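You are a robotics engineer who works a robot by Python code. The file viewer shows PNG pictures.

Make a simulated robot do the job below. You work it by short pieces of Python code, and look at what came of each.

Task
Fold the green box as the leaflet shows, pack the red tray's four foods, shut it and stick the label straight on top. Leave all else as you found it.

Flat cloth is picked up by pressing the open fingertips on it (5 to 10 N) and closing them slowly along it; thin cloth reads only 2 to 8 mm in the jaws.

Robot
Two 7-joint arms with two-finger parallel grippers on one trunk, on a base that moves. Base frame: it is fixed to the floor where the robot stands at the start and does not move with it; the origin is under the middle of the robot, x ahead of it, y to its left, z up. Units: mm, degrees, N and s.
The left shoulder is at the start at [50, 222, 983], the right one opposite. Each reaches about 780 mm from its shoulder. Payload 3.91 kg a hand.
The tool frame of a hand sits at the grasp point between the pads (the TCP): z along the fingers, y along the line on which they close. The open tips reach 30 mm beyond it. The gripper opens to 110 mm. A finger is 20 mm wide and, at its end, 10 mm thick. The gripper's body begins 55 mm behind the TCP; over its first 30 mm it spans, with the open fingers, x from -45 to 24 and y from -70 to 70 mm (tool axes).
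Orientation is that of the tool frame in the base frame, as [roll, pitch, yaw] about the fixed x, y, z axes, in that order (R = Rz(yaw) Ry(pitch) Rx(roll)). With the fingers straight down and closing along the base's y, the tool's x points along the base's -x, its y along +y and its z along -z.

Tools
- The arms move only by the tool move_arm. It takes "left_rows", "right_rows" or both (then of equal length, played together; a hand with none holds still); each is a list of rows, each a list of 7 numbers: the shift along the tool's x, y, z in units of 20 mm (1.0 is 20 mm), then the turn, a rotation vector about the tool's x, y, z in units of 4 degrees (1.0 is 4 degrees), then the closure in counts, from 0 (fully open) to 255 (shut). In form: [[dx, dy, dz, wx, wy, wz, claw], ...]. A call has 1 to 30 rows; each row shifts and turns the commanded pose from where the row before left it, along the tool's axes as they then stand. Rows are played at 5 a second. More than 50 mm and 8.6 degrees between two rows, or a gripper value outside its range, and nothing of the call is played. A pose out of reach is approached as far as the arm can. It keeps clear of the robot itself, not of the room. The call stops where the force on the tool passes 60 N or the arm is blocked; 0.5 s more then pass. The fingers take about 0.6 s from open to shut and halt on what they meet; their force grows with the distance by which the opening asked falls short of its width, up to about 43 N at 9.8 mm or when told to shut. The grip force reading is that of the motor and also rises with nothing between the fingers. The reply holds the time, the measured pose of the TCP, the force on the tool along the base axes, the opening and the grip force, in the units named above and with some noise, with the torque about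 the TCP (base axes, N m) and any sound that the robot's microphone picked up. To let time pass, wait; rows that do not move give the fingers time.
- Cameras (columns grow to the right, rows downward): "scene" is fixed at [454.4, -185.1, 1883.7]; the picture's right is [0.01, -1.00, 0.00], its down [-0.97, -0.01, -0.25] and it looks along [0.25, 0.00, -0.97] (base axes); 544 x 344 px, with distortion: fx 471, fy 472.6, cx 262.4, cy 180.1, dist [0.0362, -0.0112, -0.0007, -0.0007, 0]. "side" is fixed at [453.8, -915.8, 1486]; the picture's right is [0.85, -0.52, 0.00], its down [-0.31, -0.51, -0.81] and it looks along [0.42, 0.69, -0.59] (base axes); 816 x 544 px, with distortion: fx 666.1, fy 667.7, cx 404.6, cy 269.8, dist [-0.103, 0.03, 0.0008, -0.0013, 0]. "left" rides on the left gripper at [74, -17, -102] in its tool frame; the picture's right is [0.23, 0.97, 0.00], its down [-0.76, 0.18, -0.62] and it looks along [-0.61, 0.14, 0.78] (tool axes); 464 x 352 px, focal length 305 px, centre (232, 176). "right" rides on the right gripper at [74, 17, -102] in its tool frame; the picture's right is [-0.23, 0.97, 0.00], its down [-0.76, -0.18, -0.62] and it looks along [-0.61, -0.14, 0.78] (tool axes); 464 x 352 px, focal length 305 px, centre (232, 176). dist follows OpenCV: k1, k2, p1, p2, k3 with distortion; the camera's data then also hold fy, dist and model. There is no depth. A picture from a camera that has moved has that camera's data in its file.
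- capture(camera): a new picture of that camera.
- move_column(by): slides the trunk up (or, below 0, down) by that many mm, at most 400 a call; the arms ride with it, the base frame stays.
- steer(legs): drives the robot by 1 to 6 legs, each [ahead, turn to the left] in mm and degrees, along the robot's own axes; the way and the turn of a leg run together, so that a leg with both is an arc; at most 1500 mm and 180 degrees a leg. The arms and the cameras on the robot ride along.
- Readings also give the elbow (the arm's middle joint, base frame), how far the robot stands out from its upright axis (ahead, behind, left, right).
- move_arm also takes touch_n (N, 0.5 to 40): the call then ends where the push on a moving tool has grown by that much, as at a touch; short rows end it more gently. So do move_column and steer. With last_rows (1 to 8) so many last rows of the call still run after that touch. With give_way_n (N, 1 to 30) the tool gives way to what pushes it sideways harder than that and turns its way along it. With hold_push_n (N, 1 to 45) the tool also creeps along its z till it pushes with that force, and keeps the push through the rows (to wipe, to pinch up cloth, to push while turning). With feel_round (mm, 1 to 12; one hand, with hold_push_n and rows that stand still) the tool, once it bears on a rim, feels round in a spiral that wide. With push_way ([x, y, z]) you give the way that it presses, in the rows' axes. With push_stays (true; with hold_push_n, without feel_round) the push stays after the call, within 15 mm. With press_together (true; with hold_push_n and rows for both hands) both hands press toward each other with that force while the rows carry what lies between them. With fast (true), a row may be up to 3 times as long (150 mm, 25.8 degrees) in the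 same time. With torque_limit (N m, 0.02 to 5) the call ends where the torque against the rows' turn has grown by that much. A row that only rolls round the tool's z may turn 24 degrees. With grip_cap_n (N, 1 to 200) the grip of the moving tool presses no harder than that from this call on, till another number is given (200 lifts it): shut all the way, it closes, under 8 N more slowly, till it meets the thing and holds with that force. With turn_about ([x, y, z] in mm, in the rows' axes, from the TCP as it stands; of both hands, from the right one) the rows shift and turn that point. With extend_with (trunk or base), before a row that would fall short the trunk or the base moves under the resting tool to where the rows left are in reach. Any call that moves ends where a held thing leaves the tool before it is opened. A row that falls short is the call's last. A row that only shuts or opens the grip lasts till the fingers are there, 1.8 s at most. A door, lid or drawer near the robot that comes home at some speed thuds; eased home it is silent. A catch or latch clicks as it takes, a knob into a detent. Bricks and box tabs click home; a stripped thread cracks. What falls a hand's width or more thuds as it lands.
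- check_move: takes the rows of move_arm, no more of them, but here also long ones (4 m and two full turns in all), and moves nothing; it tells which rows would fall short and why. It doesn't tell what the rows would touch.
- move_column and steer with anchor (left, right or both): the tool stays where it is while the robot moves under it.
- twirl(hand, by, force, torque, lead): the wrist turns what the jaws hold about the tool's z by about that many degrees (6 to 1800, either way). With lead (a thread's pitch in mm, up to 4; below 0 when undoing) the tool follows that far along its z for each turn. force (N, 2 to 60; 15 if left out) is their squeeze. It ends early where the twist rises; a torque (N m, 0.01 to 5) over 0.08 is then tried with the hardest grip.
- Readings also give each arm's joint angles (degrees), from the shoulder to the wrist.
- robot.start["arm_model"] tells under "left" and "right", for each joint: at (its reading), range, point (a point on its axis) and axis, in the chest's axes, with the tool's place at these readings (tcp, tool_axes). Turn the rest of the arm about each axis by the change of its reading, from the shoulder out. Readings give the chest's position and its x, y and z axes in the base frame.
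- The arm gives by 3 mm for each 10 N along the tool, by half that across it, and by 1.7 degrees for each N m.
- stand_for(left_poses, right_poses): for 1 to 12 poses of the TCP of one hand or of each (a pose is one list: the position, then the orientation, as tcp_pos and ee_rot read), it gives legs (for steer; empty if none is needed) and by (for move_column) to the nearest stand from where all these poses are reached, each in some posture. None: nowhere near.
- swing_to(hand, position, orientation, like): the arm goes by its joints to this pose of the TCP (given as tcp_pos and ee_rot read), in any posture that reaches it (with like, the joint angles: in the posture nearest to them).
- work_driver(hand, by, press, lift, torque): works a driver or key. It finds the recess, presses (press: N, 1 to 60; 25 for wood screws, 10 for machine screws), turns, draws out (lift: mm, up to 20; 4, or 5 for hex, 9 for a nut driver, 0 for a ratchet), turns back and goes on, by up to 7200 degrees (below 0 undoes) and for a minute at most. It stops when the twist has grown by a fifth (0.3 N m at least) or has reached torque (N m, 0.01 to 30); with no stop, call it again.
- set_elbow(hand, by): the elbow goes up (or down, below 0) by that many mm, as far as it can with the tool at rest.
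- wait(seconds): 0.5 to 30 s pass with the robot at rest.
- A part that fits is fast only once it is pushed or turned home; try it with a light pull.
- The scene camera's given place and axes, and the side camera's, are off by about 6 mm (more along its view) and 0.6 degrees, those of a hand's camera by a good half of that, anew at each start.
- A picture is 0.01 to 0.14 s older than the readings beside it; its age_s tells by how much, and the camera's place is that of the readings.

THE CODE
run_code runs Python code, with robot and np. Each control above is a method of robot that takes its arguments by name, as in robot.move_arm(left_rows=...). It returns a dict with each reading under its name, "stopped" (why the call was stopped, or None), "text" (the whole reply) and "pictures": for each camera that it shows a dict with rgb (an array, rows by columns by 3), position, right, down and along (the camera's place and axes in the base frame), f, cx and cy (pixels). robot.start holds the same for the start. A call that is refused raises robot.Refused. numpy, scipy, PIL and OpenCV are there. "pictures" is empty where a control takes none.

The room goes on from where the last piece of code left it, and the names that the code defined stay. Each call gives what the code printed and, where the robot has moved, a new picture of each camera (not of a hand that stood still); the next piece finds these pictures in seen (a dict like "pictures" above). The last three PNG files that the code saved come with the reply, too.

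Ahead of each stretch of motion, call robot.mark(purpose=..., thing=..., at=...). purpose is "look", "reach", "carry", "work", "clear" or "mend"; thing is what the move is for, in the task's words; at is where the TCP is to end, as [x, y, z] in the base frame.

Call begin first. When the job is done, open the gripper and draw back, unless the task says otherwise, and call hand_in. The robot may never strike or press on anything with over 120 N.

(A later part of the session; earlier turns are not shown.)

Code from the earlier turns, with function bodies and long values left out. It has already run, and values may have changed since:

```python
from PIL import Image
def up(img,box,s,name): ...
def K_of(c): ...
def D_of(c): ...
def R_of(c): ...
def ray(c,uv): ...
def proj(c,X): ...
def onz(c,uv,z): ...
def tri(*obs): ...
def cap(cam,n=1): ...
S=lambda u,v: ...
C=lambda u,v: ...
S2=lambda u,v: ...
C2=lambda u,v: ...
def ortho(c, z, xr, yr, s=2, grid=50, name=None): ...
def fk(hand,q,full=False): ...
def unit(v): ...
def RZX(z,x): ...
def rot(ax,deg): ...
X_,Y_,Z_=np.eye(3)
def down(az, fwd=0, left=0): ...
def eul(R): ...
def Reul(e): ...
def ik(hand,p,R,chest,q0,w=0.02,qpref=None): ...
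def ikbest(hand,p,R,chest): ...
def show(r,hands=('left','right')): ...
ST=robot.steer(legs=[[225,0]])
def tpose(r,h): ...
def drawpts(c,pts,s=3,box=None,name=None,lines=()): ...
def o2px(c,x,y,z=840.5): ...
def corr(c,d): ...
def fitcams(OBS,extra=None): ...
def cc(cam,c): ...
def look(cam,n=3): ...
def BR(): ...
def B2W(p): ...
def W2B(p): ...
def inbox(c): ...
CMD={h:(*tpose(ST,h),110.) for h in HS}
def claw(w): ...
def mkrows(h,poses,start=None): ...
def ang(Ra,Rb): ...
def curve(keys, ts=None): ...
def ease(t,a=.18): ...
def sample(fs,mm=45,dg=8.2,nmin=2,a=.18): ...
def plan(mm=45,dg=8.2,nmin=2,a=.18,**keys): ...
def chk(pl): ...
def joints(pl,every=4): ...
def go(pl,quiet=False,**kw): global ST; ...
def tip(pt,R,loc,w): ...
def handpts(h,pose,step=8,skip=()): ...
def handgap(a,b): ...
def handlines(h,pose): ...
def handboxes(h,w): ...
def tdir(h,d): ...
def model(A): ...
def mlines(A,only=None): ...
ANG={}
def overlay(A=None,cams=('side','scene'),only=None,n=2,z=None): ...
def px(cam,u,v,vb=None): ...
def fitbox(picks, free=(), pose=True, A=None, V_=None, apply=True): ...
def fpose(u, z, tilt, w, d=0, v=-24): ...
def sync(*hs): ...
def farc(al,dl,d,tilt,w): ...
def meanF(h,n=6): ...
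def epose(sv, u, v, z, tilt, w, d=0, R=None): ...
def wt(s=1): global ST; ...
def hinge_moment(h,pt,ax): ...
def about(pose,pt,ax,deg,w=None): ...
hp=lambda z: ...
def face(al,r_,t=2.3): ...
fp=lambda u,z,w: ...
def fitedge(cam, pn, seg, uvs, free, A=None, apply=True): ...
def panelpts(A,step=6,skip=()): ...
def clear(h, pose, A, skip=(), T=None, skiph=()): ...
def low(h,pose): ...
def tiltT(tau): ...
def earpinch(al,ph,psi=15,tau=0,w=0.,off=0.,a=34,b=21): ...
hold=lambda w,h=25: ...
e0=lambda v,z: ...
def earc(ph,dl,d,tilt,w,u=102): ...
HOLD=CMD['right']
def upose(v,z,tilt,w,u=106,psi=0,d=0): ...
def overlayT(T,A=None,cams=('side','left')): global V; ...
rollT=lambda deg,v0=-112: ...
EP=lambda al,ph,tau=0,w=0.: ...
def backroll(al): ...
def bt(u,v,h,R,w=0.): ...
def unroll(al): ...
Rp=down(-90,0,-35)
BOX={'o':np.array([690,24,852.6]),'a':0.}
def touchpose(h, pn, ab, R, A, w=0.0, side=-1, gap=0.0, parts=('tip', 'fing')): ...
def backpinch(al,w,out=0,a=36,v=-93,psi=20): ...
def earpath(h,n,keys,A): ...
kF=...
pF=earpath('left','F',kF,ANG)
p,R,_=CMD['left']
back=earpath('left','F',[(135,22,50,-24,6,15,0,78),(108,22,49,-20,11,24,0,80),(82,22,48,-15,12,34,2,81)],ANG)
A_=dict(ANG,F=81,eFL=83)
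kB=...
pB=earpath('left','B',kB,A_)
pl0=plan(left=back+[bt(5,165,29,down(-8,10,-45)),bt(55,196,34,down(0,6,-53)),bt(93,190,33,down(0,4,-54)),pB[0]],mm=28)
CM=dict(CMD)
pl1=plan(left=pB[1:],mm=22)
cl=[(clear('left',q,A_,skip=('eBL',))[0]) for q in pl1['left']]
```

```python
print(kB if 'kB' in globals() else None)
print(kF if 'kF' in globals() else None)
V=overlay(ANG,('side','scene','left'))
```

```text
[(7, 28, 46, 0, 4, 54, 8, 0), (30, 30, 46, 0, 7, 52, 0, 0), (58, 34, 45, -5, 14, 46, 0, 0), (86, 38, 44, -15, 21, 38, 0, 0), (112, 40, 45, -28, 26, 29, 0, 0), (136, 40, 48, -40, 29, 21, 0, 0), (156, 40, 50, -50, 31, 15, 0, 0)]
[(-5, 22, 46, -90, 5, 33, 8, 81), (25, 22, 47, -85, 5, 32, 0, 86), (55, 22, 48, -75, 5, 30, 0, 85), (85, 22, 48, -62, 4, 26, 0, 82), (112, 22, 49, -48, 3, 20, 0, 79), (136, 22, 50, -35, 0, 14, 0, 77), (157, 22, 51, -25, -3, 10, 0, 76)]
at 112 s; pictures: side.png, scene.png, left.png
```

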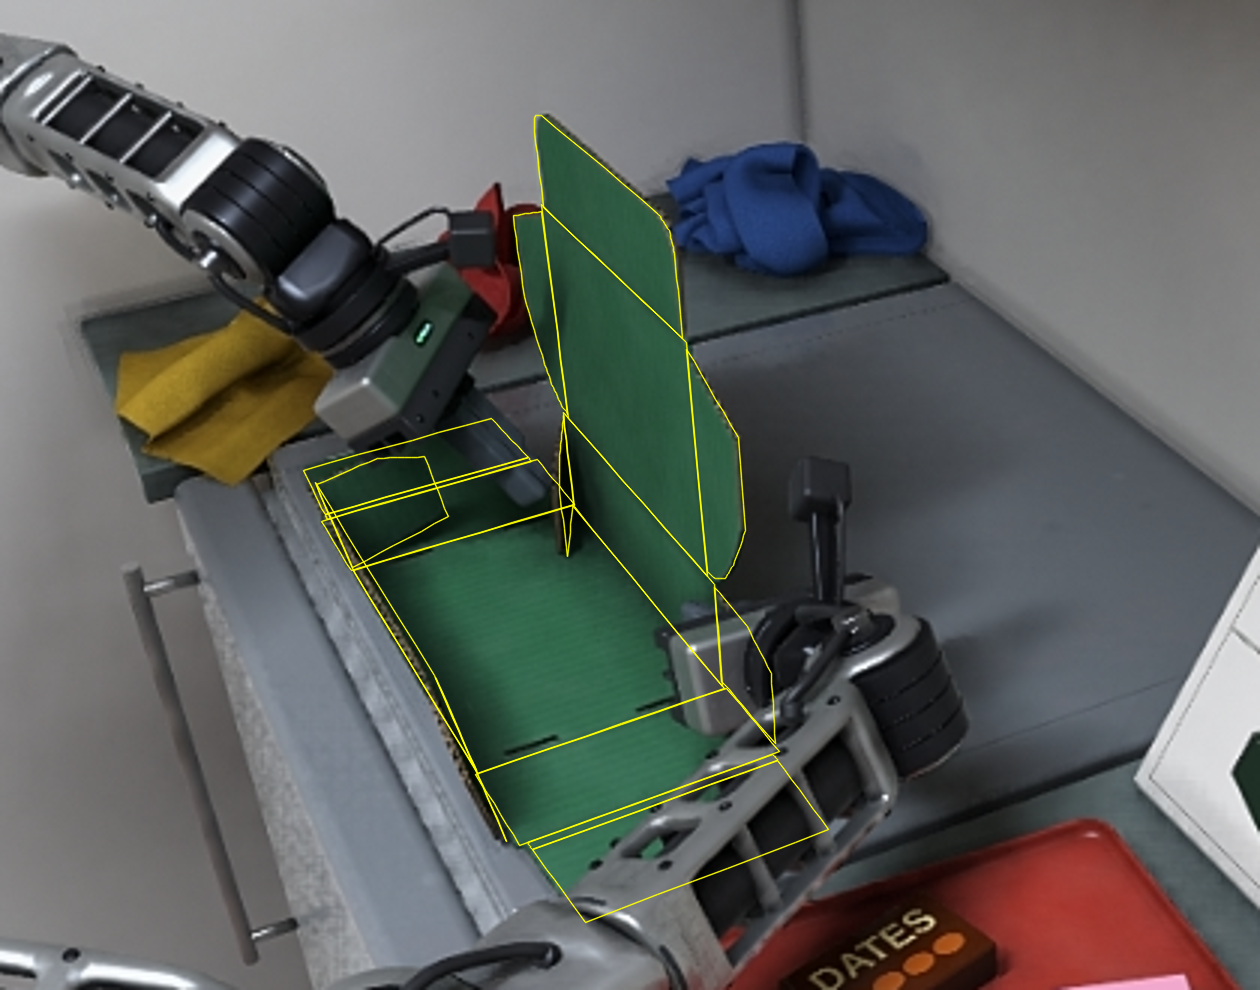

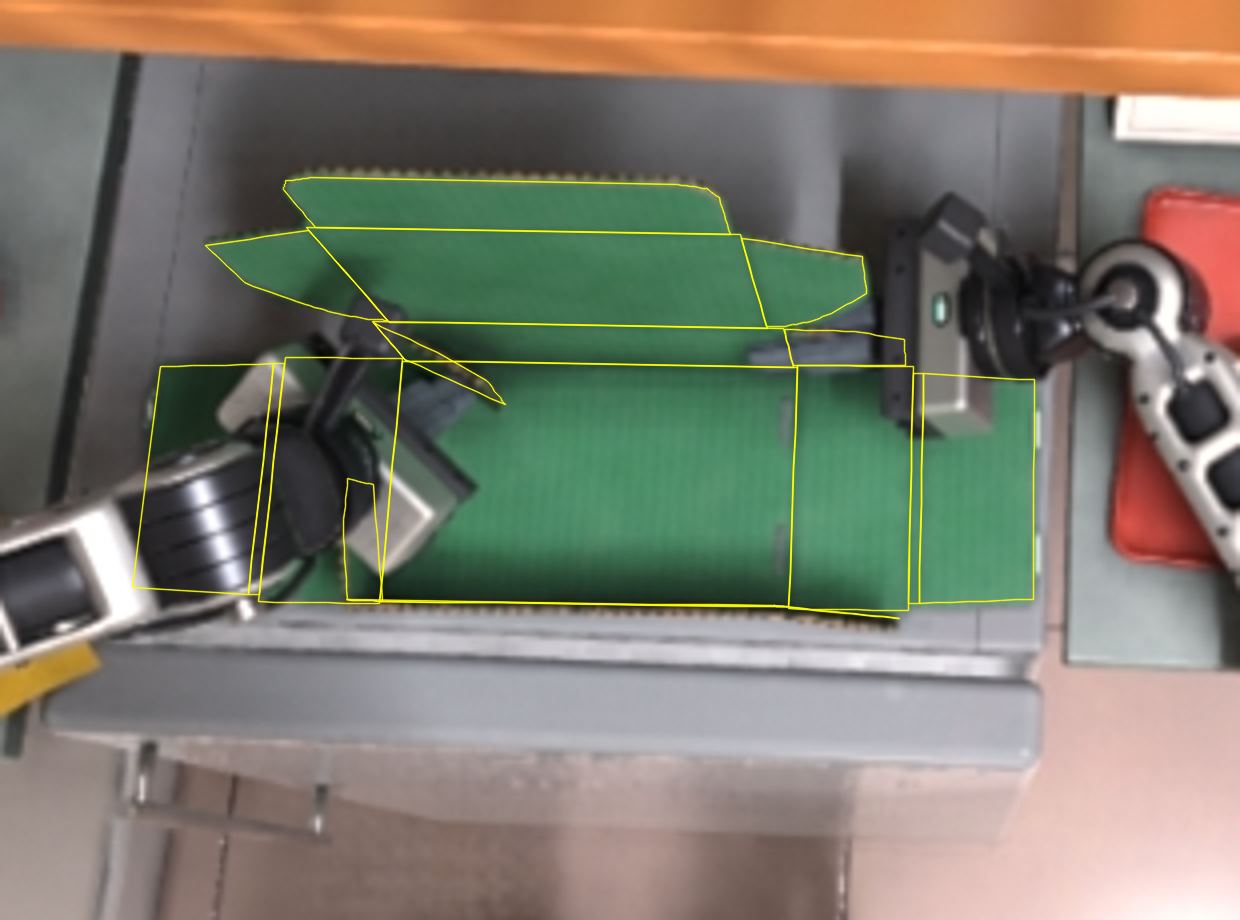

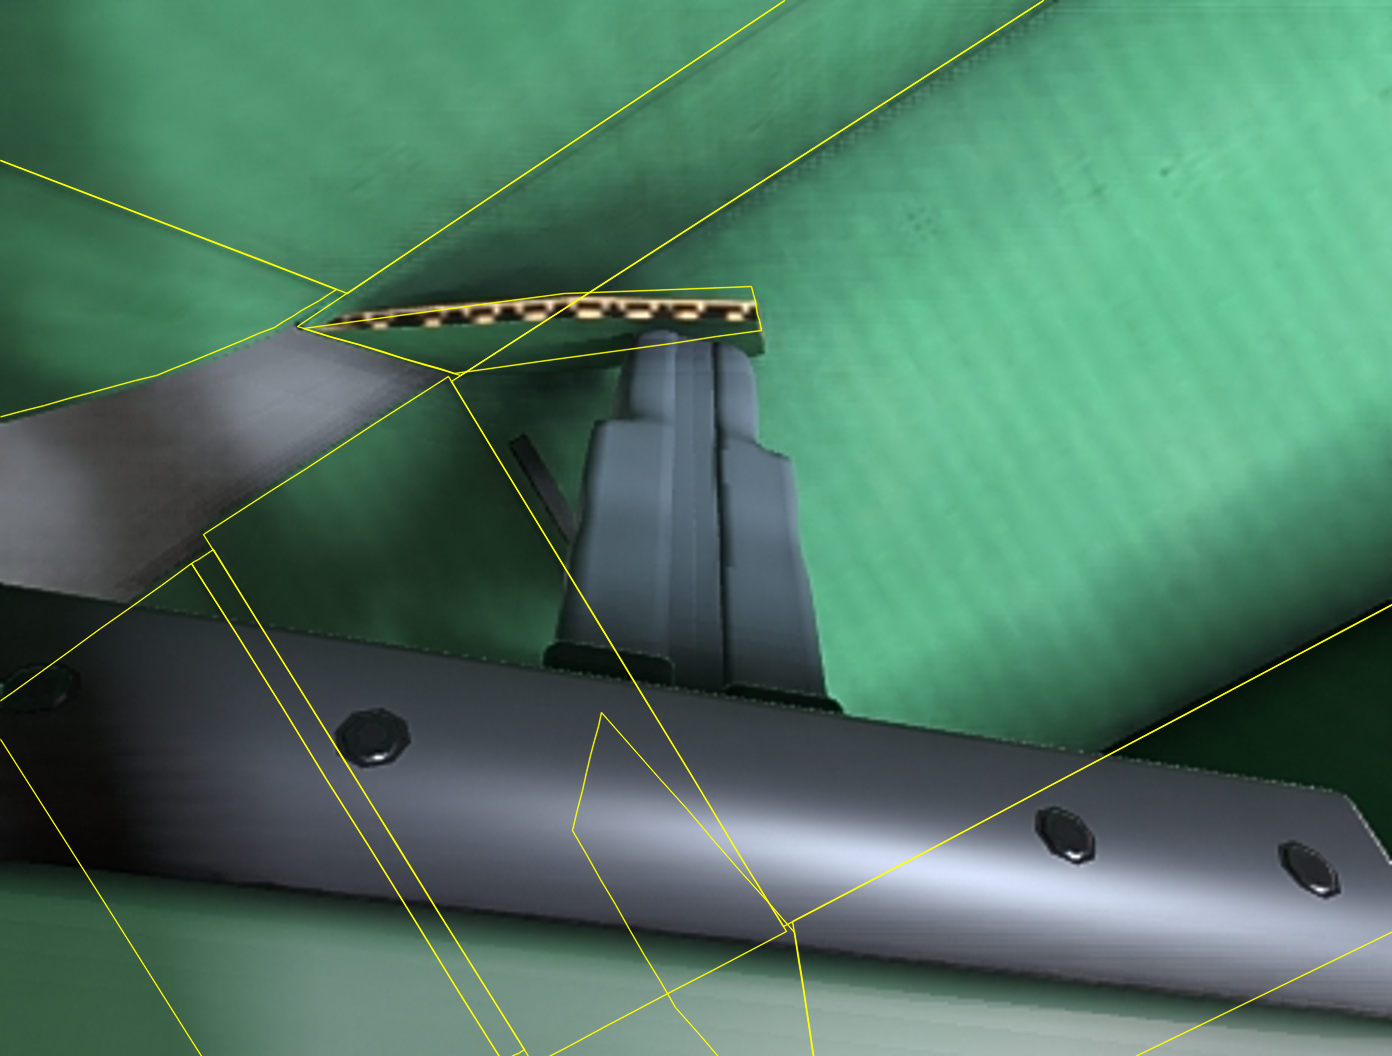

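```python
c0=cc('scene',robot.start['pictures']['scene'])
a=ortho(c0,850,(520,860),(150,520),2,50); b=ortho(V['scene'],850,(520,860),(150,520),2,50); d=ortho(V['side'],850,(520,860),(150,520),2,50)
Image.fromarray(np.hstack([a,b])).save('o.png'); Image.fromarray(d).save('o2.png')
print(HOLD if 'HOLD' in globals() else None); show(ST)
```

```text
(array([624.1980783 , -12.75937575, 907.6       ]), array([[-0.0967771 ,  0.99530608,  0.        ],
       [ 0.99530608,  0.0967771 ,  0.        ],
       [ 0.        ,  0.        , -1.        ]]), 0)
t 112.3 stopped: None
  left [713.2  98.8 918.6] [-165.8  -31.2  -49.4] F [0.  0.6 0.2] M [0.02 0.02 0.02] w 0.0 g 32.5 q [ 118.   40. -105.  111.  -96.   62.   30.]
  right [763.2 -97.1 898. ] [-173.7  -70.    84.4] F [-0.6 -0.3  3. ] M [ 0.01  0.07 -0.02] w 2.4 g 43.2 q [ 83.  41. -83.  72. -28.  63. -76.]
  chest [223.0, 0.4, 985.1] []
at 112 s; pictures: o.png, o2.png
```

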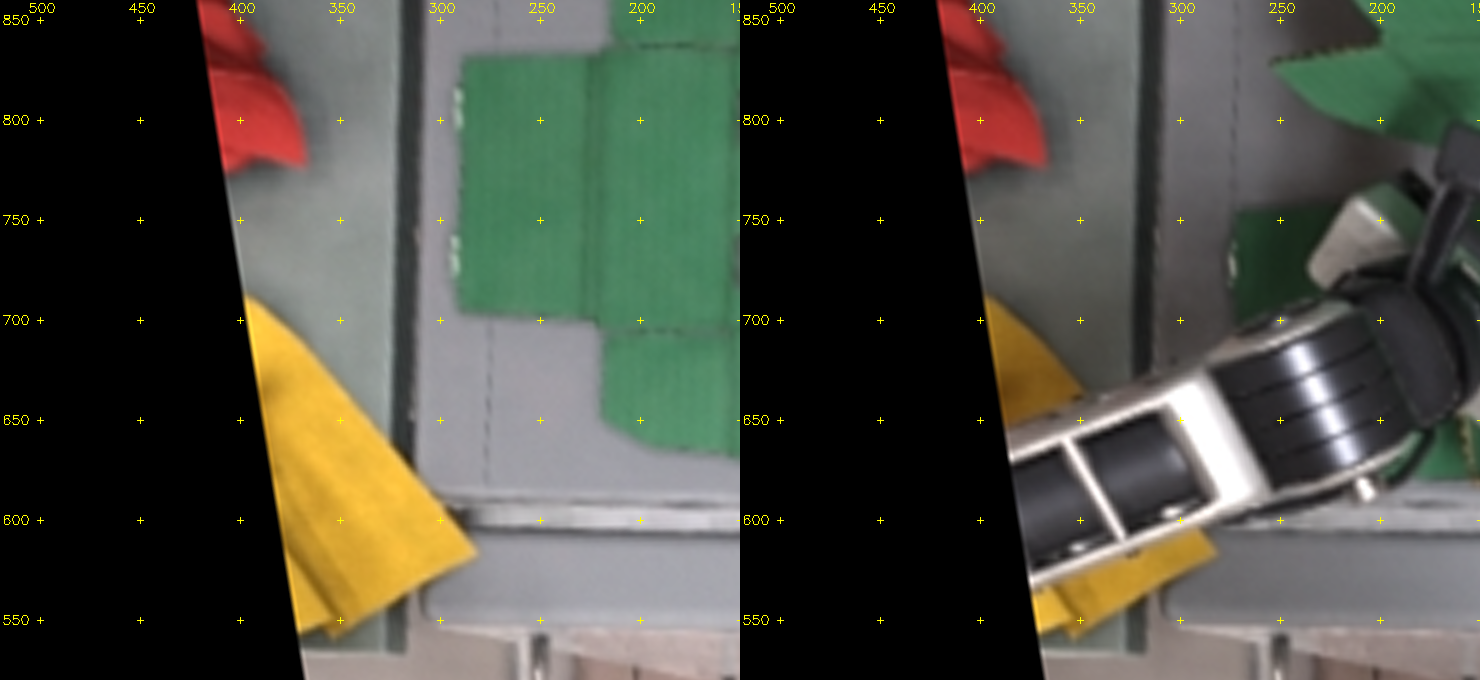

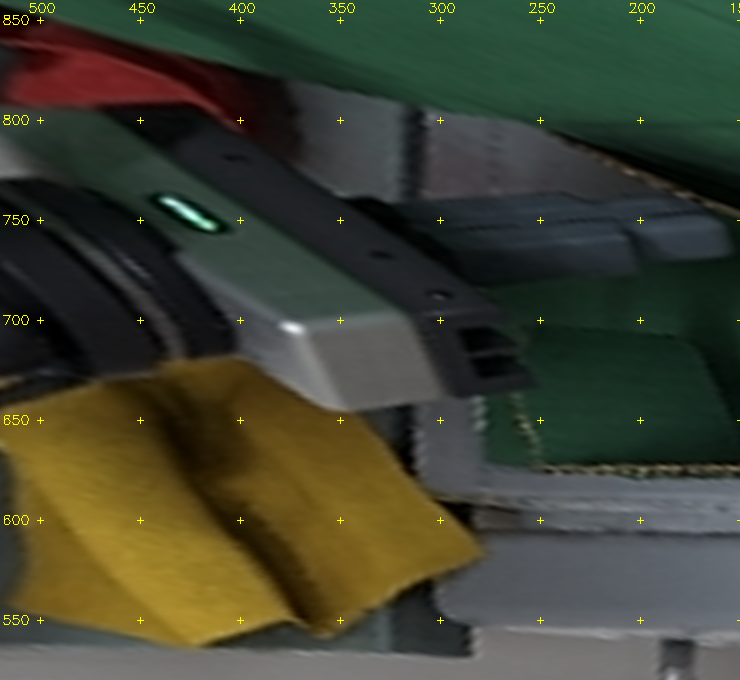

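```python
HOLD=CMD['right']
A=dict(ANG,F=78,eFL=83)
kk=[(136,40,48,-40,29,21,0,0),(112,40,45,-28,26,29,0,0),(86,38,44,-15,21,38,4,0)]
pL=earpath('left','B',kk,A)
RS=down(0,16,-45)
pL+=[bt(15,175,50,down(-4,17,-43)),bt(0,245,58,RS),bt(-4,264,40,RS),bt(-4,262,15,RS)]
JACK=lambda H,deg,v0=-112: about(H,B2W([0,v0,-2.7]),BR()@X_,deg)
fL=curve([CMD['left']]+pL)
def sm(s,a,b): t=np.clip((s-a)/(b-a),0,1); return t*t*(3-2*t)
fR=lambda s: JACK(HOLD,5.5*sm(s,.65,.95))
pl=sample({'left':fL,'right':fR},mm=30,dg=6.5)
A2=dict(A,eBL=85)
for i,(l,r) in enumerate(zip(pl['left'],pl['right'])):
    dg=ang(r[1],HOLD[1])
    print(i,W2B(l[0]+l[1][:,2]*30).round(),round(dg,1),clear('left',l,A2,T=rollT(dg),skip=('eBL',) if i<8 else ()),low('left',l))
chk(pl); joints(pl)
```

```text
0 [38. 70. 41.] 0.0 [(20.6, 'tuck', 'cam'), (20.8, 'B', 'tip'), (21.0, 'lid', 'cam')] (36.4, 'tip')
1 [36. 72. 41.] 0.0 [(20.3, 'tuck', 'cam'), (20.8, 'lid', 'cam'), (22.7, 'B', 'tip')] (36.6, 'tip')
2 [33. 75. 41.] 0.0 [(19.9, 'tuck', 'cam'), (20.3, 'lid', 'cam'), (23.5, 'eFL', 'body')] (37.0, 'tip')
3 [30. 80. 41.] 0.0 [(19.4, 'lid', 'cam'), (19.4, 'tuck', 'cam'), (21.7, 'fL', 'cam')] (37.6, 'tip')
4 [28. 85. 42.] 0.0 [(19.6, 'fL', 'cam'), (20.2, 'lid', 'cam'), (21.5, 'eFL', 'body')] (38.2, 'tip')
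5 [26. 92. 42.] 0.0 [(18.4, 'eFL', 'fing'), (19.8, 'fL', 'cam'), (27.8, 'lid', 'cam')] (37.5, 'tip')
6 [24. 98. 42.] 0.0 [(14.9, 'eFL', 'fing'), (19.9, 'fL', 'cam'), (33.8, 'lid', 'cam')] (36.8, 'tip')
7 [ 23. 105.  42.] 0.0 [(12.8, 'eFL', 'fing'), (19.6, 'fL', 'cam'), (33.6, 'oL', 'tip')] (36.2, 'tip')
8 [ 24. 110.  41.] 0.0 [(-5.0, 'eBL', 'tip'), (12.6, 'eFL', 'fing'), (21.3, 'fL', 'cam')] (35.3, 'tip')
9 [ 25. 115.  40.] 0.0 [(-6.4, 'eBL', 'tip'), (14.2, 'eFL', 'fing'), (21.3, 'fL', 'cam')] (33.9, 'tip')
10 [ 27. 121.  40.] 0.0 [(-3.3, 'eBL', 'tip'), (17.7, 'eFL', 'fing'), (28.4, 'fL', 'cam')] (32.8, 'tip')
11 [ 27. 129.  39.] 0.0 [(3.1, 'eBL', 'tip'), (22.5, 'eFL', 'fing'), (30.0, 'oL', 'tip')] (32.6, 'tip')
12 [ 24. 142.  42.] 0.0 [(15.8, 'eBL', 'tip'), (28.3, 'eFL', 'tip'), (32.7, 'oL', 'tip')] (35.2, 'tip')
13 [ 19. 160.  47.] 0.5 [(33.3, 'eBL', 'tip'), (35.3, 'oL', 'tip'), (37.1, 'sL', 'tip')] (40.1, 'tip')
14 [ 14. 181.  51.] 1.7 [(32.9, 'iL', 'tip'), (33.0, 'sL', 'tip'), (34.2, 'oL', 'tip')] (44.3, 'tip')
15 [  8. 209.  55.] 3.3 [(27.3, 'iL', 'tip'), (41.8, 'sL', 'tip'), (46.2, 'oL', 'tip')] (48.5, 'tip')
16 [  2. 238.  58.] 4.7 [(19.6, 'iL', 'tip'), (59.4, 'sL', 'tip'), (64.3, 'oL', 'tip')] (51.4, 'tip')
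17 [ -3. 261.  48.] 5.4 [(17.4, 'iL', 'tip'), (72.4, 'sL', 'tip'), (78.2, 'oL', 'tip')] (41.3, 'tip')
18 [ -4. 264.  31.] 5.5 [(8.5, 'iL', 'tip'), (71.3, 'sL', 'tip'), (77.3, 'oL', 'tip')] (24.6, 'tip')
19 [ -4. 263.  19.] 5.5 [(10.6, 'iL', 'tip'), (69.7, 'sL', 'tip'), (75.7, 'oL', 'tip')] (12.8, 'tip')
20 [ -4. 262.  15.] 5.5 [(13.0, 'iL', 'tip'), (69.2, 'sL', 'tip'), (75.1, 'oL', 'tip')] (8.6, 'tip')
21 rows: every row is in reach
left 0 [713. 100. 919.] 0.0 [ 118.   40. -105.  111.  -96.   62.   30.]
left 4 [704. 118. 919.] 0.0 [ 116.   48. -104.  114.  -92.   58.   37.]
left 8 [701. 147. 917.] 0.0 [ 112.   57. -102.  113.  -82.   53.   40.]
left 12 [704. 183. 916.] 0.0 [108.  63. -99. 107. -65.  53.  36.]
left 16 [682. 281. 931.] 0.0 [107.  76. -96.  99. -51.  66.  26.]
left 20 [677. 305. 888.] 0.0 [103.  79. -99.  99. -50.  63.  19.]
right 0 [764. -96. 899.] 0.0 [ 84.  41. -83.  72. -29.  63. -76.]
right 4 [764. -96. 899.] 0.0 [ 84.  41. -83.  72. -29.  63. -76.]
right 8 [764. -96. 899.] 0.0 [ 84.  41. -83.  72. -29.  63. -76.]
right 12 [764. -96. 899.] 0.0 [ 84.  41. -83.  72. -29.  63. -76.]
right 16 [ 764. -100.  898.] 0.0 [ 80.  42. -81.  71. -25.  64. -80.]
right 20 [ 764. -101.  898.] 0.0 [ 80.  42. -80.  71. -25.  64. -80.]
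at 112 s; pictures: scene, side
```

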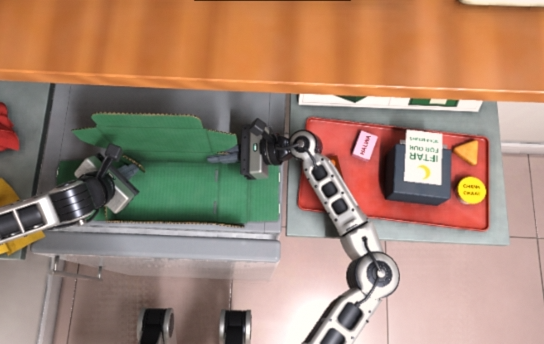

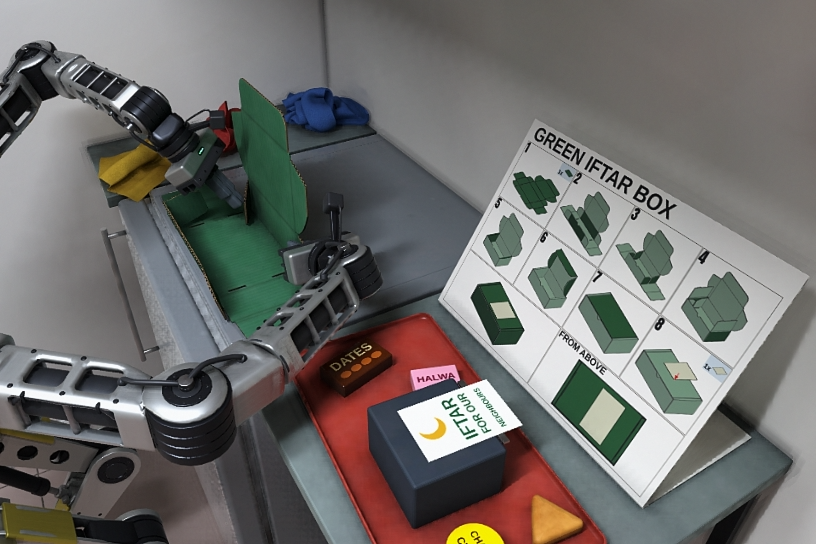

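```python
def elbows(pl,h,every=4):
    q=np.array(ST[h+'_joint angles'],float); ch=np.array(ST['chest position'])
    for i,(p,R,w) in enumerate(pl[h]):
        q,e=ik(h,p,R,ch,q)
        if i%every==0 or i==len(pl[h])-1:
            _,_,pts,_=fk(h,q,True); print(h,i,'elbow',(pts[3]+ch).round(),'wrist',(pts[5]+ch).round(),q.round(),round(e,1))
elbows(pl,'left'); print([ (k,ST[k]) for k in ST if 'elbow' in k or 'stands' in k])
d=ortho(V['side'],850,(450,1150),(250,750),1,50,'o.png')
```

```text
left 0 elbow [ 488.  400. 1091.] wrist [ 615.  142. 1076.] [ 118.   40. -105.  111.  -96.   62.   30.] 0.0
left 4 elbow [ 468.  429. 1075.] wrist [ 612.  179. 1073.] [ 116.   48. -104.  114.  -92.   58.   37.] 0.0
left 8 elbow [ 440.  461. 1050.] wrist [ 620.  236. 1064.] [ 112.   57. -102.  113.  -82.   53.   40.] 0.0
left 12 elbow [ 418.  480. 1028.] wrist [ 641.  298. 1054.] [108.  63. -99. 107. -65.  53.  36.] 0.0
left 16 elbow [ 362.  506. 1010.] wrist [ 629.  410. 1060.] [107.  76. -96.  99. -51.  66.  26.] 0.0
left 20 elbow [346. 512. 999.] wrist [ 623.  434. 1017.] [103.  79. -99.  99. -50.  63.  19.] 0.0
[('left_elbow', [488.5, 399.9, 1091.5]), ('right_elbow', [508.0, -404.8, 960.4]), ('stands out', [598.0, 293.0, 464.0, 468.0])]
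at 112 s; pictures: o.png
```

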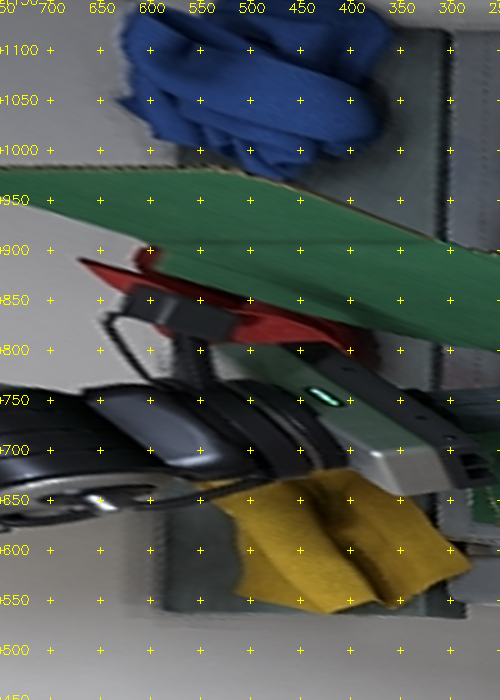

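```python
c=V['side']; g=c['rgb'].astype(float).mean(2)
for r in (10,40,70):
    row=g[r-3:r+4,305:345].mean(0); k=305+np.argmin(row)+.5
    d=ray(c,(k,r)); o=np.array(c['position']); print(r,k,[(x,(o+d*(x-o[0])/d[0]).round()) for x in (1135,1145)])
print(onz(c,(373,133),850), onz(c,(87,146),850))
```

```text
10 323.5 [(1135, array([1135.,  581., 1058.])), (1145, array([1145.,  603., 1052.]))]
40 325.5 [(1135, array([1135.,  581.,  985.])), (1145, array([1145.,  603.,  978.]))]
70 326.5 [(1135, array([1135.,  587.,  908.])), (1145, array([1145.,  609.,  899.]))]
[1112.00712812  307.22863363  850.        ] [540.95813505 594.37089687 850.        ]
at 112 s; pictures: none, as the robot has not moved
```

```python
robot.mark(purpose='reach',thing='left end flap of the green box',at=[float(x) for x in pl['left'][-1][0]])
go(pl); print(ST['left_elbow'],ST['stands out'])
ANG.update(F=78,eFL=83,eBL=85)
overlayT(rollT(5.5),dict(ANG,oR=5.5),('side','scene','left'))
```

```text
err left [ 1.2 -0.  -0.7] 0.4
  err right [-0.6  0.2  2.2] 1.0
t 116.8 stopped: None
  left [677.9 305.2 887.3] [133.9 -11.6  11.7] F [-0.2  0.5  0.1] M [-0.03 -0.02 -0.01] w 0.0 g 33.3 q [ 98.  79. -94.  99. -51.  64.  19.]
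  right [ 763.2 -100.8  900. ] [-173.3  -74.4   84.1] F [0.5 0.1 8.4] M [-0.66  0.03 -0.01] w 2.4 g 43.1 q [ 80.  42. -80.  72. -25.  63. -79.]
  chest [222.8, 0.5, 985.1] ["left joints allow a turn about the tool's z of: [190.0, -150.0]", "right joints allow a turn about the tool's z of: [280.0, -100.0]"]
[348.7, 513.7, 993.9] [598.0, 293.0, 568.0, 471.0]
at 117 s; pictures: scene, right, left, side, side.png, scene.png, left.png
```

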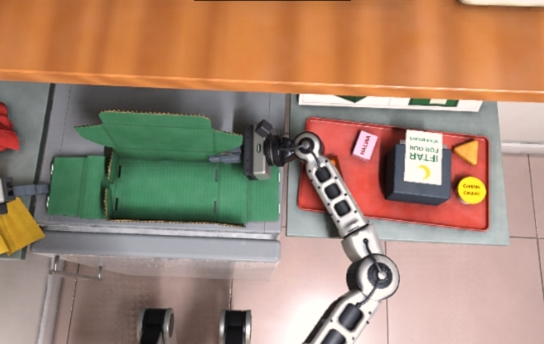

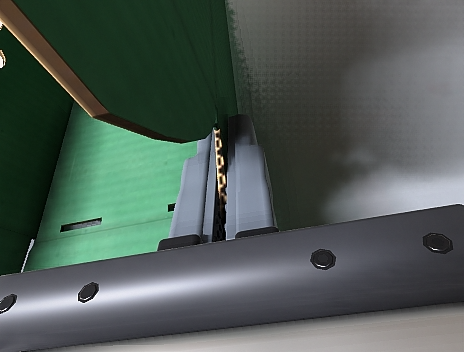

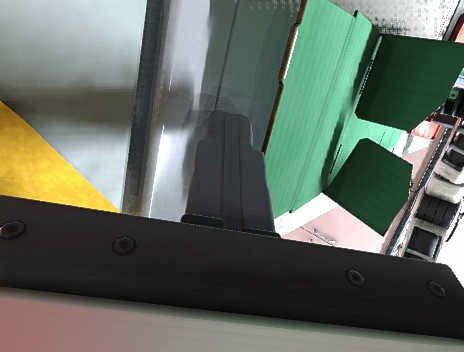

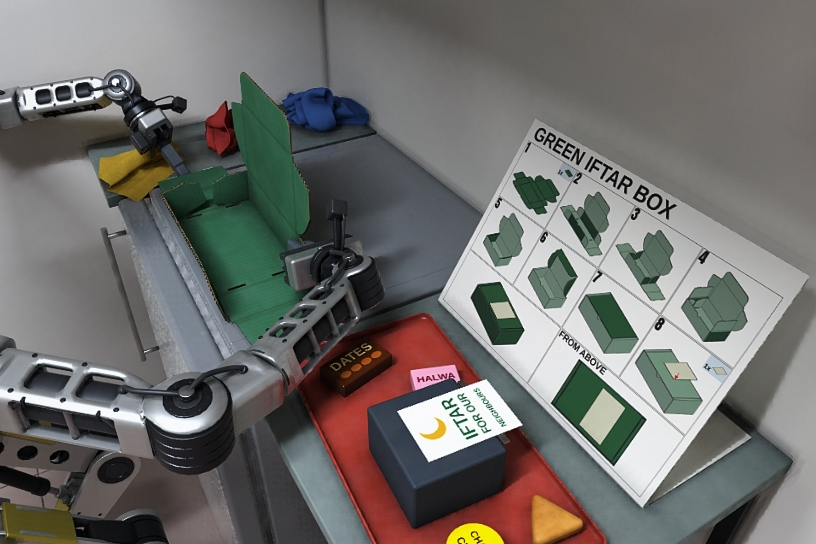

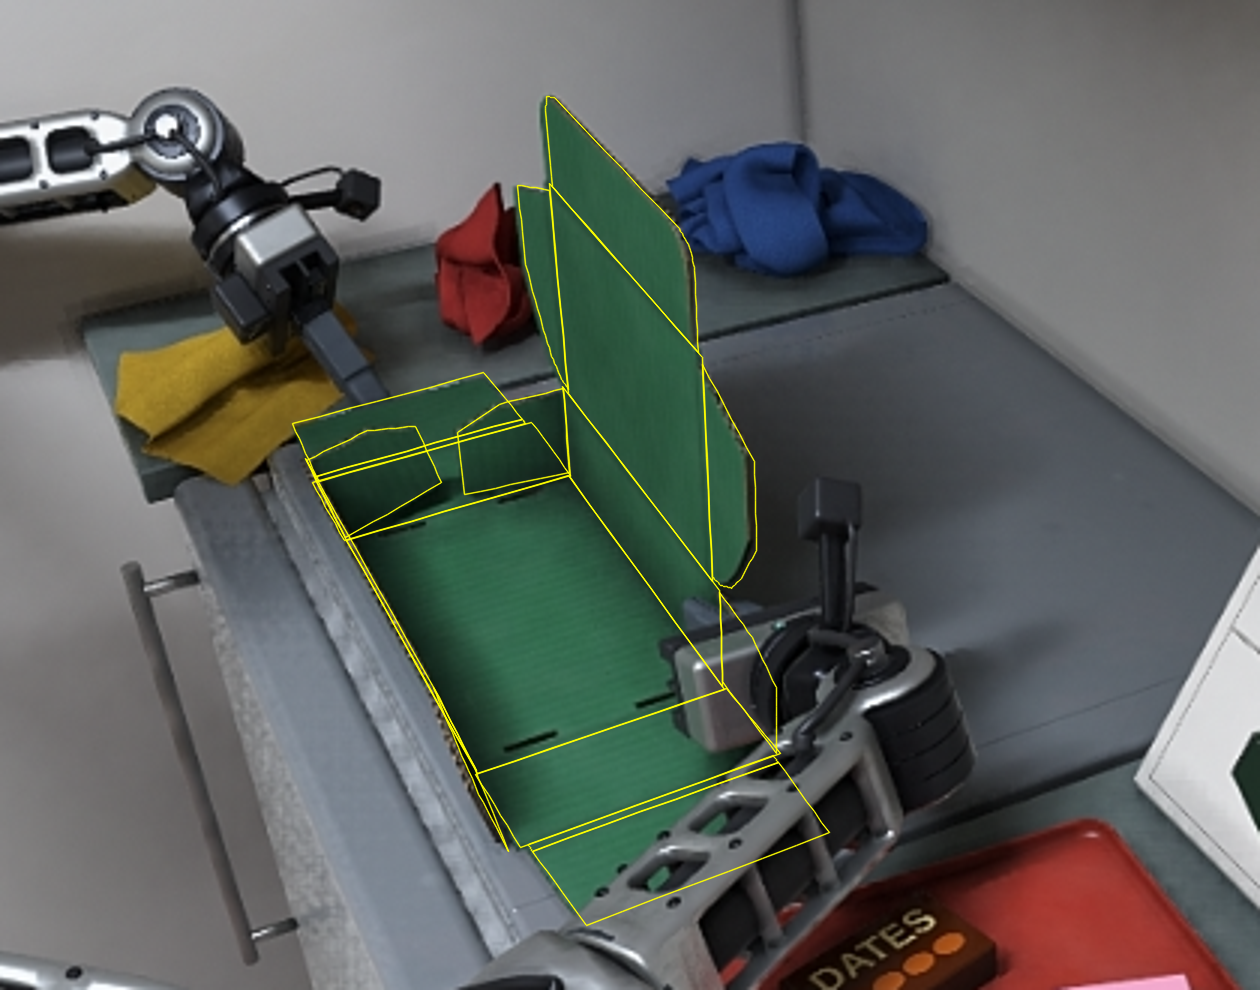

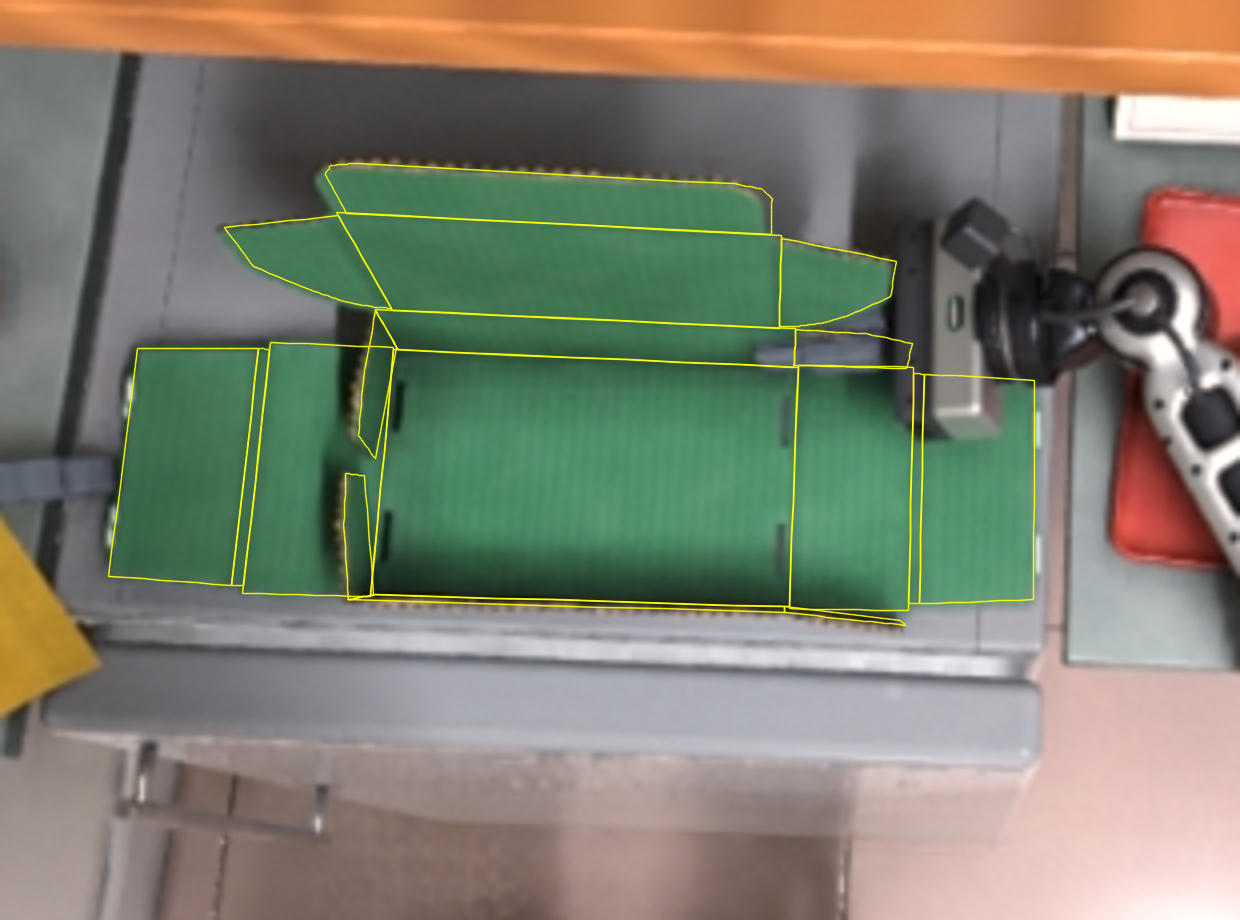

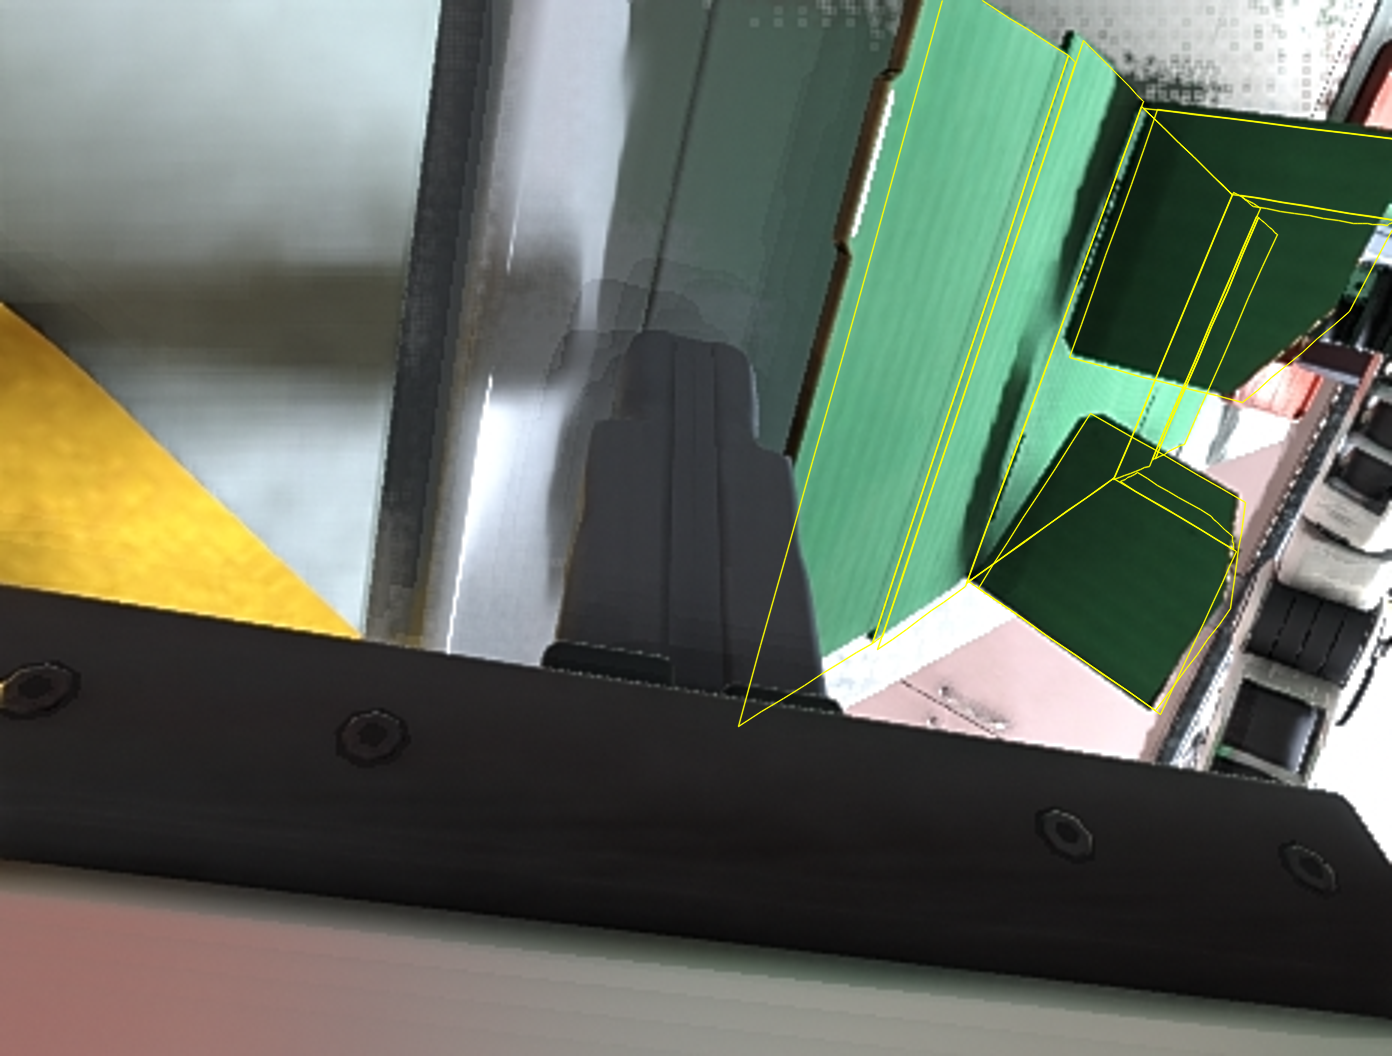

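```python
c=V['left']
for uv in [(921,5),(853,245),(802,455)]:
    d=BR().T@ray(c,np.array(uv)/3); o=W2B(np.array(c['position']))
    print([ (o+d*(v-o[1])/d[1]).round(1) for v in (245,246.5,248)])
# 2D quasi-static model of the end flap (v,h): hinge at (112.2,0)
from scipy.optimize import minimize
def flap2d(q,n=14):
    o,a,b=np.radians(q); H0=np.array([112.2,0.]); e=lambda t:np.array([np.cos(t),np.sin(t)]); nn=lambda t:np.array([np.sin(t),-np.cos(t)])
    H1=H0+66*e(o); H2=H1+6*e(o+a); T=H2+63.1*e(o+a+b)
    segs=[(H0,H1,nn(o)),(H1,H2,nn(o+a)),(H2,T,nn(o+a+b))]
    return segs
def fing2d(pose):
    # rectangles of the fingers and the body in the (v,h) plane: (origin, y axis, z axis, [(y0,y1,z0,z1)])
    p,R,w=pose; Rb=BR().T@R; P=W2B(p+R[:,2]*30); z=unit(Rb[1:,2]); y=np.array([-z[1],z[0]]); k=np.linalg.norm(Rb[1:,2]); g=w/2; ex=10*abs(Rb[0,2])
    rc=[]
    for s in (1,-1): rc+=[(*sorted((s*g,s*(g+10))),-28*k,ex),(*sorted((s*g,s*(g+17))),-85*k,-28*k+ex)]
    rc+=[(-max(46,g+15),max(46,g+15),-140*k,-83*k+2*ex)]
    return P[1:],y,z,rc
def pen2d(q,F):
    P,y,z,rc=F; tot=0; con=[]
    for j,(a,b,n) in enumerate(flap2d(q)):
        m=3 if j==1 else 64
        t=np.linspace(0,1,m)[:,None]; Q=a+(b-a)*t+2.6*n; L=np.c_[(Q-P)@y,(Q-P)@z]
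        for r_i,(y0,y1,z0,z1) in enumerate(rc):
            d=np.minimum.reduce([L[:,0]-y0,y1-L[:,0],L[:,1]-z0,z1-L[:,1]]); k=d.argmax()
            if d[k]>0: tot+=d[k]**2; con.append((j,round(float(t[k,0]*np.linalg.norm(b-a))),r_i))
    return tot,con
def sim2d(poses,law,q0=(0,0,0),sub=4,verbose=True):
    q=np.array(q0,float); out=[]
    E={'lin':lambda x:(.5*x**2/60).sum(),'pl':lambda x:(np.sqrt(x**2+12**2)+.1*x**2/60).sum()}[law]
    prev=poses[0]
    for ps in poses:
        f=curve([prev,ps]) if ps is not prev else (lambda s:ps)
        for s in np.linspace(0,1,sub+1)[1:]:
            F=fing2d(f(s)); qp=q.copy()
            J=lambda x:E(x)+30*pen2d(x,F)[0]+5*max(0,x[0]-90)**2+5*max(0,x[1]-92)**2+5*max(0,x[2]-92)**2+.02*((x-qp)**2).sum()
            q=minimize(J,q+[1.5,1,1],method='Nelder-Mead',options=dict(xatol=.1,fatol=.01,initial_simplex=q+np.array([[0,0,0],[3,0,0],[0,3,0],[0,0,3]]))).x
        prev=ps; out.append((q.copy(),pen2d(q,fing2d(ps))[1]))
    return out
```

```text
[array([ 59.5, 245. ,  31.1]), array([ 59.2, 246.5,  32. ]), array([ 58.9, 248. ,  32.9])]
[array([ 25.8, 245. ,  30.7]), array([ 25.9, 246.5,  31.6]), array([ 26. , 248. ,  32.5])]
[array([ -8.9, 245. ,  32. ]), array([ -8.4, 246.5,  32.9]), array([ -7.9, 248. ,  33.7])]
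at 117 s; pictures: none, as the robot has not moved
```

```python
def lead(sv,v,h,lean,w,u=-4,fwd=16):
    R=BR()@down(0,fwd,-sv*lean); return tip(B2W([u,sv*v,h]),R,[0,sv*(w/2+5),30],w)
def leadtouch(o,i,s,lean):
    (H0,H1,_),_,(H2,T,n)=flap2d([o,i/2,i/2]); e=unit(T-H2); l=np.radians(lean); y=np.array([-np.cos(l),np.sin(l)]); z=np.array([-np.sin(l),-np.cos(l)])
    off=2.6+5*abs(y@n)+2.5*max(0,-(z@n))
    return H2+e*s+n*off
for k in [(25,5,50,48),(45,10,46,50),(62,10,38,48),(78,12,32,42),(88,20,32,34),(90,45,38,26),(90,72,42,17),(90,100,45,9),(90,125,46,3),(90,148,47,0),(90,166,48,0),(90,180,48,0)]:
    print(k,leadtouch(*k).round(1))
keysL=[(240,18,45,0),(226,48,48,0),(197,82,50,0),(168,95,48,8),(136,100,42,28),(112,104,34,44),(86,103,26,54),(66,89,17,60),(59,67,9,58),(64,43,3,47),(77,26,0,33),(89,19,0,22),(98,17,0,11)]
ps=[lead(1,*k) for k in keysL]
for law in ('pl','lin'):
    print(law)
    for k,(q,con) in zip(keysL,sim2d(ps,law,q0=(5,0,0))): print(k,q.round(),con)
```

```text
(25, 5, 50, 48) [224.4  49.2]
(45, 10, 46, 50) [195.7  84.3]
(62, 10, 38, 48) [165.1  97.4]
(78, 12, 32, 42) [134.5 102.5]
(88, 20, 32, 34) [111.1 104.7]
(90, 45, 38, 26) [ 87.7 103.1]
(90, 72, 42, 17) [70.3 88.8]
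(90, 100, 45, 9) [62.1 68.5]
(90, 125, 46, 3) [64.8 48.7]
(90, 148, 47, 0) [74.6 32.1]
(90, 166, 48, 0) [86.8 22.1]
(90, 180, 48, 0) [98.6 18. ]
pl
(240, 18, 45, 0) [0. 0. 0.] []
(226, 48, 48, 0) [ 0. -0. -0.] []
(197, 82, 50, 0) [ 0. -0. -0.] []
(168, 95, 48, 8) [ 0. -0. -0.] []
(136, 100, 42, 28) [ 0. -0. -0.] []
(112, 104, 34, 44) [ 0. -0. -0.] []
(86, 103, 26, 54) [ 0. -0. -0.] []
(66, 89, 17, 60) [ 0. -0. -0.] []
(59, 67, 9, 58) [ 0. -0. -0.] []
(64, 43, 3, 47) [ 0. -0. -0.] []
(77, 26, 0, 33) [ 0. -0. -0.] []
(89, 19, 0, 22) [ 0. -0. -0.] []
(98, 17, 0, 11) [ 0. -0. -0.] []
lin
(240, 18, 45, 0) [1. 0. 0.] []
(226, 48, 48, 0) [0. 0. 0.] []
(197, 82, 50, 0) [ 0.  0. -0.] []
(168, 95, 48, 8) [ 0.  0. -0.] []
(136, 100, 42, 28) [ 0.  0. -0.] []
(112, 104, 34, 44) [ 0.  0. -0.] []
(86, 103, 26, 54) [ 0.  0. -0.] []
(66, 89, 17, 60) [ 0.  0. -0.] []
(59, 67, 9, 58) [ 0.  0. -0.] []
(64, 43, 3, 47) [ 0.  0. -0.] []
(77, 26, 0, 33) [ 0.  0. -0.] []
(89, 19, 0, 22) [ 0.  0. -0.] []
(98, 17, 0, 11) [ 0.  0. -0.] []
at 117 s; pictures: none, as the robot has not moved
```

```python
keysL=[(240,18,45,0),(225,48,48,0),(196,82,50,0),(166,95,48,8),(135,100,42,28),(111,103,34,42),(88,102,26,50),(70,88,17,55),(62,68,9,54),(65,48,3,47),(75,31,0,36),(87,21,0,24),(98.5,17,0,11)]
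ps=[lead(1,*k) for k in keysL]
for law in ('pl','lin'):
    print(law)
    for k,p_,(q,con) in zip(keysL,ps,sim2d(ps,law,q0=(16,0,0),sub=8)): print(k,q.round(),con,'trail pad',W2B(p_[0]+p_[1]@[0,-p_[2]/2,30]).round()[1:])
```

```text
pl
(240, 18, 45, 0) [10.  4.  4.] [(2, 63, 2)] trail pad [244.  14.]
(225, 48, 48, 0) [22.  7.  6.] [(2, 63, 2)] trail pad [228.  44.]
(196, 82, 50, 0) [43.  7.  6.] [(2, 44, 2)] trail pad [199.  78.]
(166, 95, 48, 8) [60.  6.  5.] [(2, 37, 2)] trail pad [175.  85.]
(135, 100, 42, 28) [78.  7.  5.] [(2, 31, 2)] trail pad [160.  78.]
(111, 103, 34, 42) [90.  8.  7.] [(2, 32, 2)] trail pad [150.  77.]
(88, 102, 26, 50) [90. 28. 17.] [(2, 40, 2)] trail pad [137.  78.]
(70, 88, 17, 55) [90. 44. 28.] [(2, 46, 2)] trail pad [127.  70.]
(62, 68, 9, 54) [89. 62. 38.] [(2, 42, 2)] trail pad [120.  59.]
(65, 48, 3, 47) [87. 77. 48.] [(2, 46, 2)] trail pad [117.  45.]
(75, 31, 0, 36) [89. 89. 59.] [(2, 47, 2)] trail pad [116.  31.]
(87, 21, 0, 24) [89. 92. 74.] [(0, 66, 1), (2, 49, 2)] trail pad [116.  21.]
(98.5, 17, 0, 11) [90. 92. 88.] [(0, 15, 0), (0, 42, 1), (2, 22, 2), (2, 0, 3)] trail pad [115.  17.]
lin
(240, 18, 45, 0) [10.  4.  3.] [(2, 63, 2)] trail pad [244.  14.]
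(225, 48, 48, 0) [19.  9. 10.] [(2, 63, 2)] trail pad [228.  44.]
(196, 82, 50, 0) [36. 15. 14.] [(2, 46, 2)] trail pad [199.  78.]
(166, 95, 48, 8) [47. 24. 19.] [(2, 43, 2)] trail pad [175.  85.]
(135, 100, 42, 28) [56. 33. 29.] [(2, 45, 2)] trail pad [160.  78.]
(111, 103, 34, 42) [50. 46. 42.] [(2, 63, 2)] trail pad [150.  77.]
(88, 102, 26, 50) [52. 47. 38.] [(2, 22, 0)] trail pad [137.  78.]
(70, 88, 17, 55) [33. 62. 56.] [(2, 47, 0)] trail pad [127.  70.]
(62, 68, 9, 54) [20. 70. 65.] [(2, 61, 0)] trail pad [120.  59.]
(65, 48, 3, 47) [15. 76. 73.] [(2, 61, 0)] trail pad [117.  45.]
(75, 31, 0, 36) [0. 9. 9.] [] trail pad [116.  31.]
(87, 21, 0, 24) [-0.  1.  1.] [] trail pad [116.  21.]
(98.5, 17, 0, 11) [-0.  0.  0.] [] trail pad [115.  17.]
at 117 s; pictures: none, as the robot has not moved
```

```python
kL=[lead(1,*k) for k in [(248,17,45,0),(239,20,45,0),(225,48,48,0),(196,80,50,0),(166,92,48,6)]]
fL=curve([CMD['left']]+kL,ts=[0,1,2,3.5,5.3,6.8])
fR=lambda s: JACK(HOLD,5.5-6.0*sm(s,.3,.65))
pl=sample({'left':fL,'right':fR},mm=11,dg=5)
print(len(pl['left'])); print([low('left',p) for p in pl['left'][:6]])
robot.mark(purpose='work',thing='left end wall of the green box: fold up',at=[float(x) for x in pl['left'][-1][0]])
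go(pl)
ANG.update(oL=58,iL=12)
V=overlay(ANG,('side','scene','left'))
```

```text
19
[(8.3, 'tip'), (7.8, 'tip'), (7.2, 'tip'), (7.0, 'tip'), (7.7, 'tip'), (9.4, 'tip')]
  err left [ 0.2 -0.9  0.3] 0.3
  err right [-1.  -0.8 -0.2] 0.7
t 120.9 stopped: None
  left [677.7 214.7 958.3] [130.6 -10.7  12.5] F [-0.1  1.2  0.6] M [ 0.   -0.02 -0.02] w 5.2 g 0.1 q [107.  71. -92. 106. -52.  60.  38.]
  right [762.7 -96.7 898.7] [-173.7  -69.9   85. ] F [ 0.3 -2.5  2.3] M [0.47 0.04 0.06] w 2.4 g 42.8 q [ 83.  41. -83.  72. -29.  64. -76.]
  chest [223.1, 0.4, 985.2] ["left joints allow a turn about the tool's z of: [210.0, -140.0]", "right joints allow a turn about the tool's z of: [280.0, -110.0]"]
at 121 s; pictures: scene, right, left, side, side.png, scene.png, left.png
```

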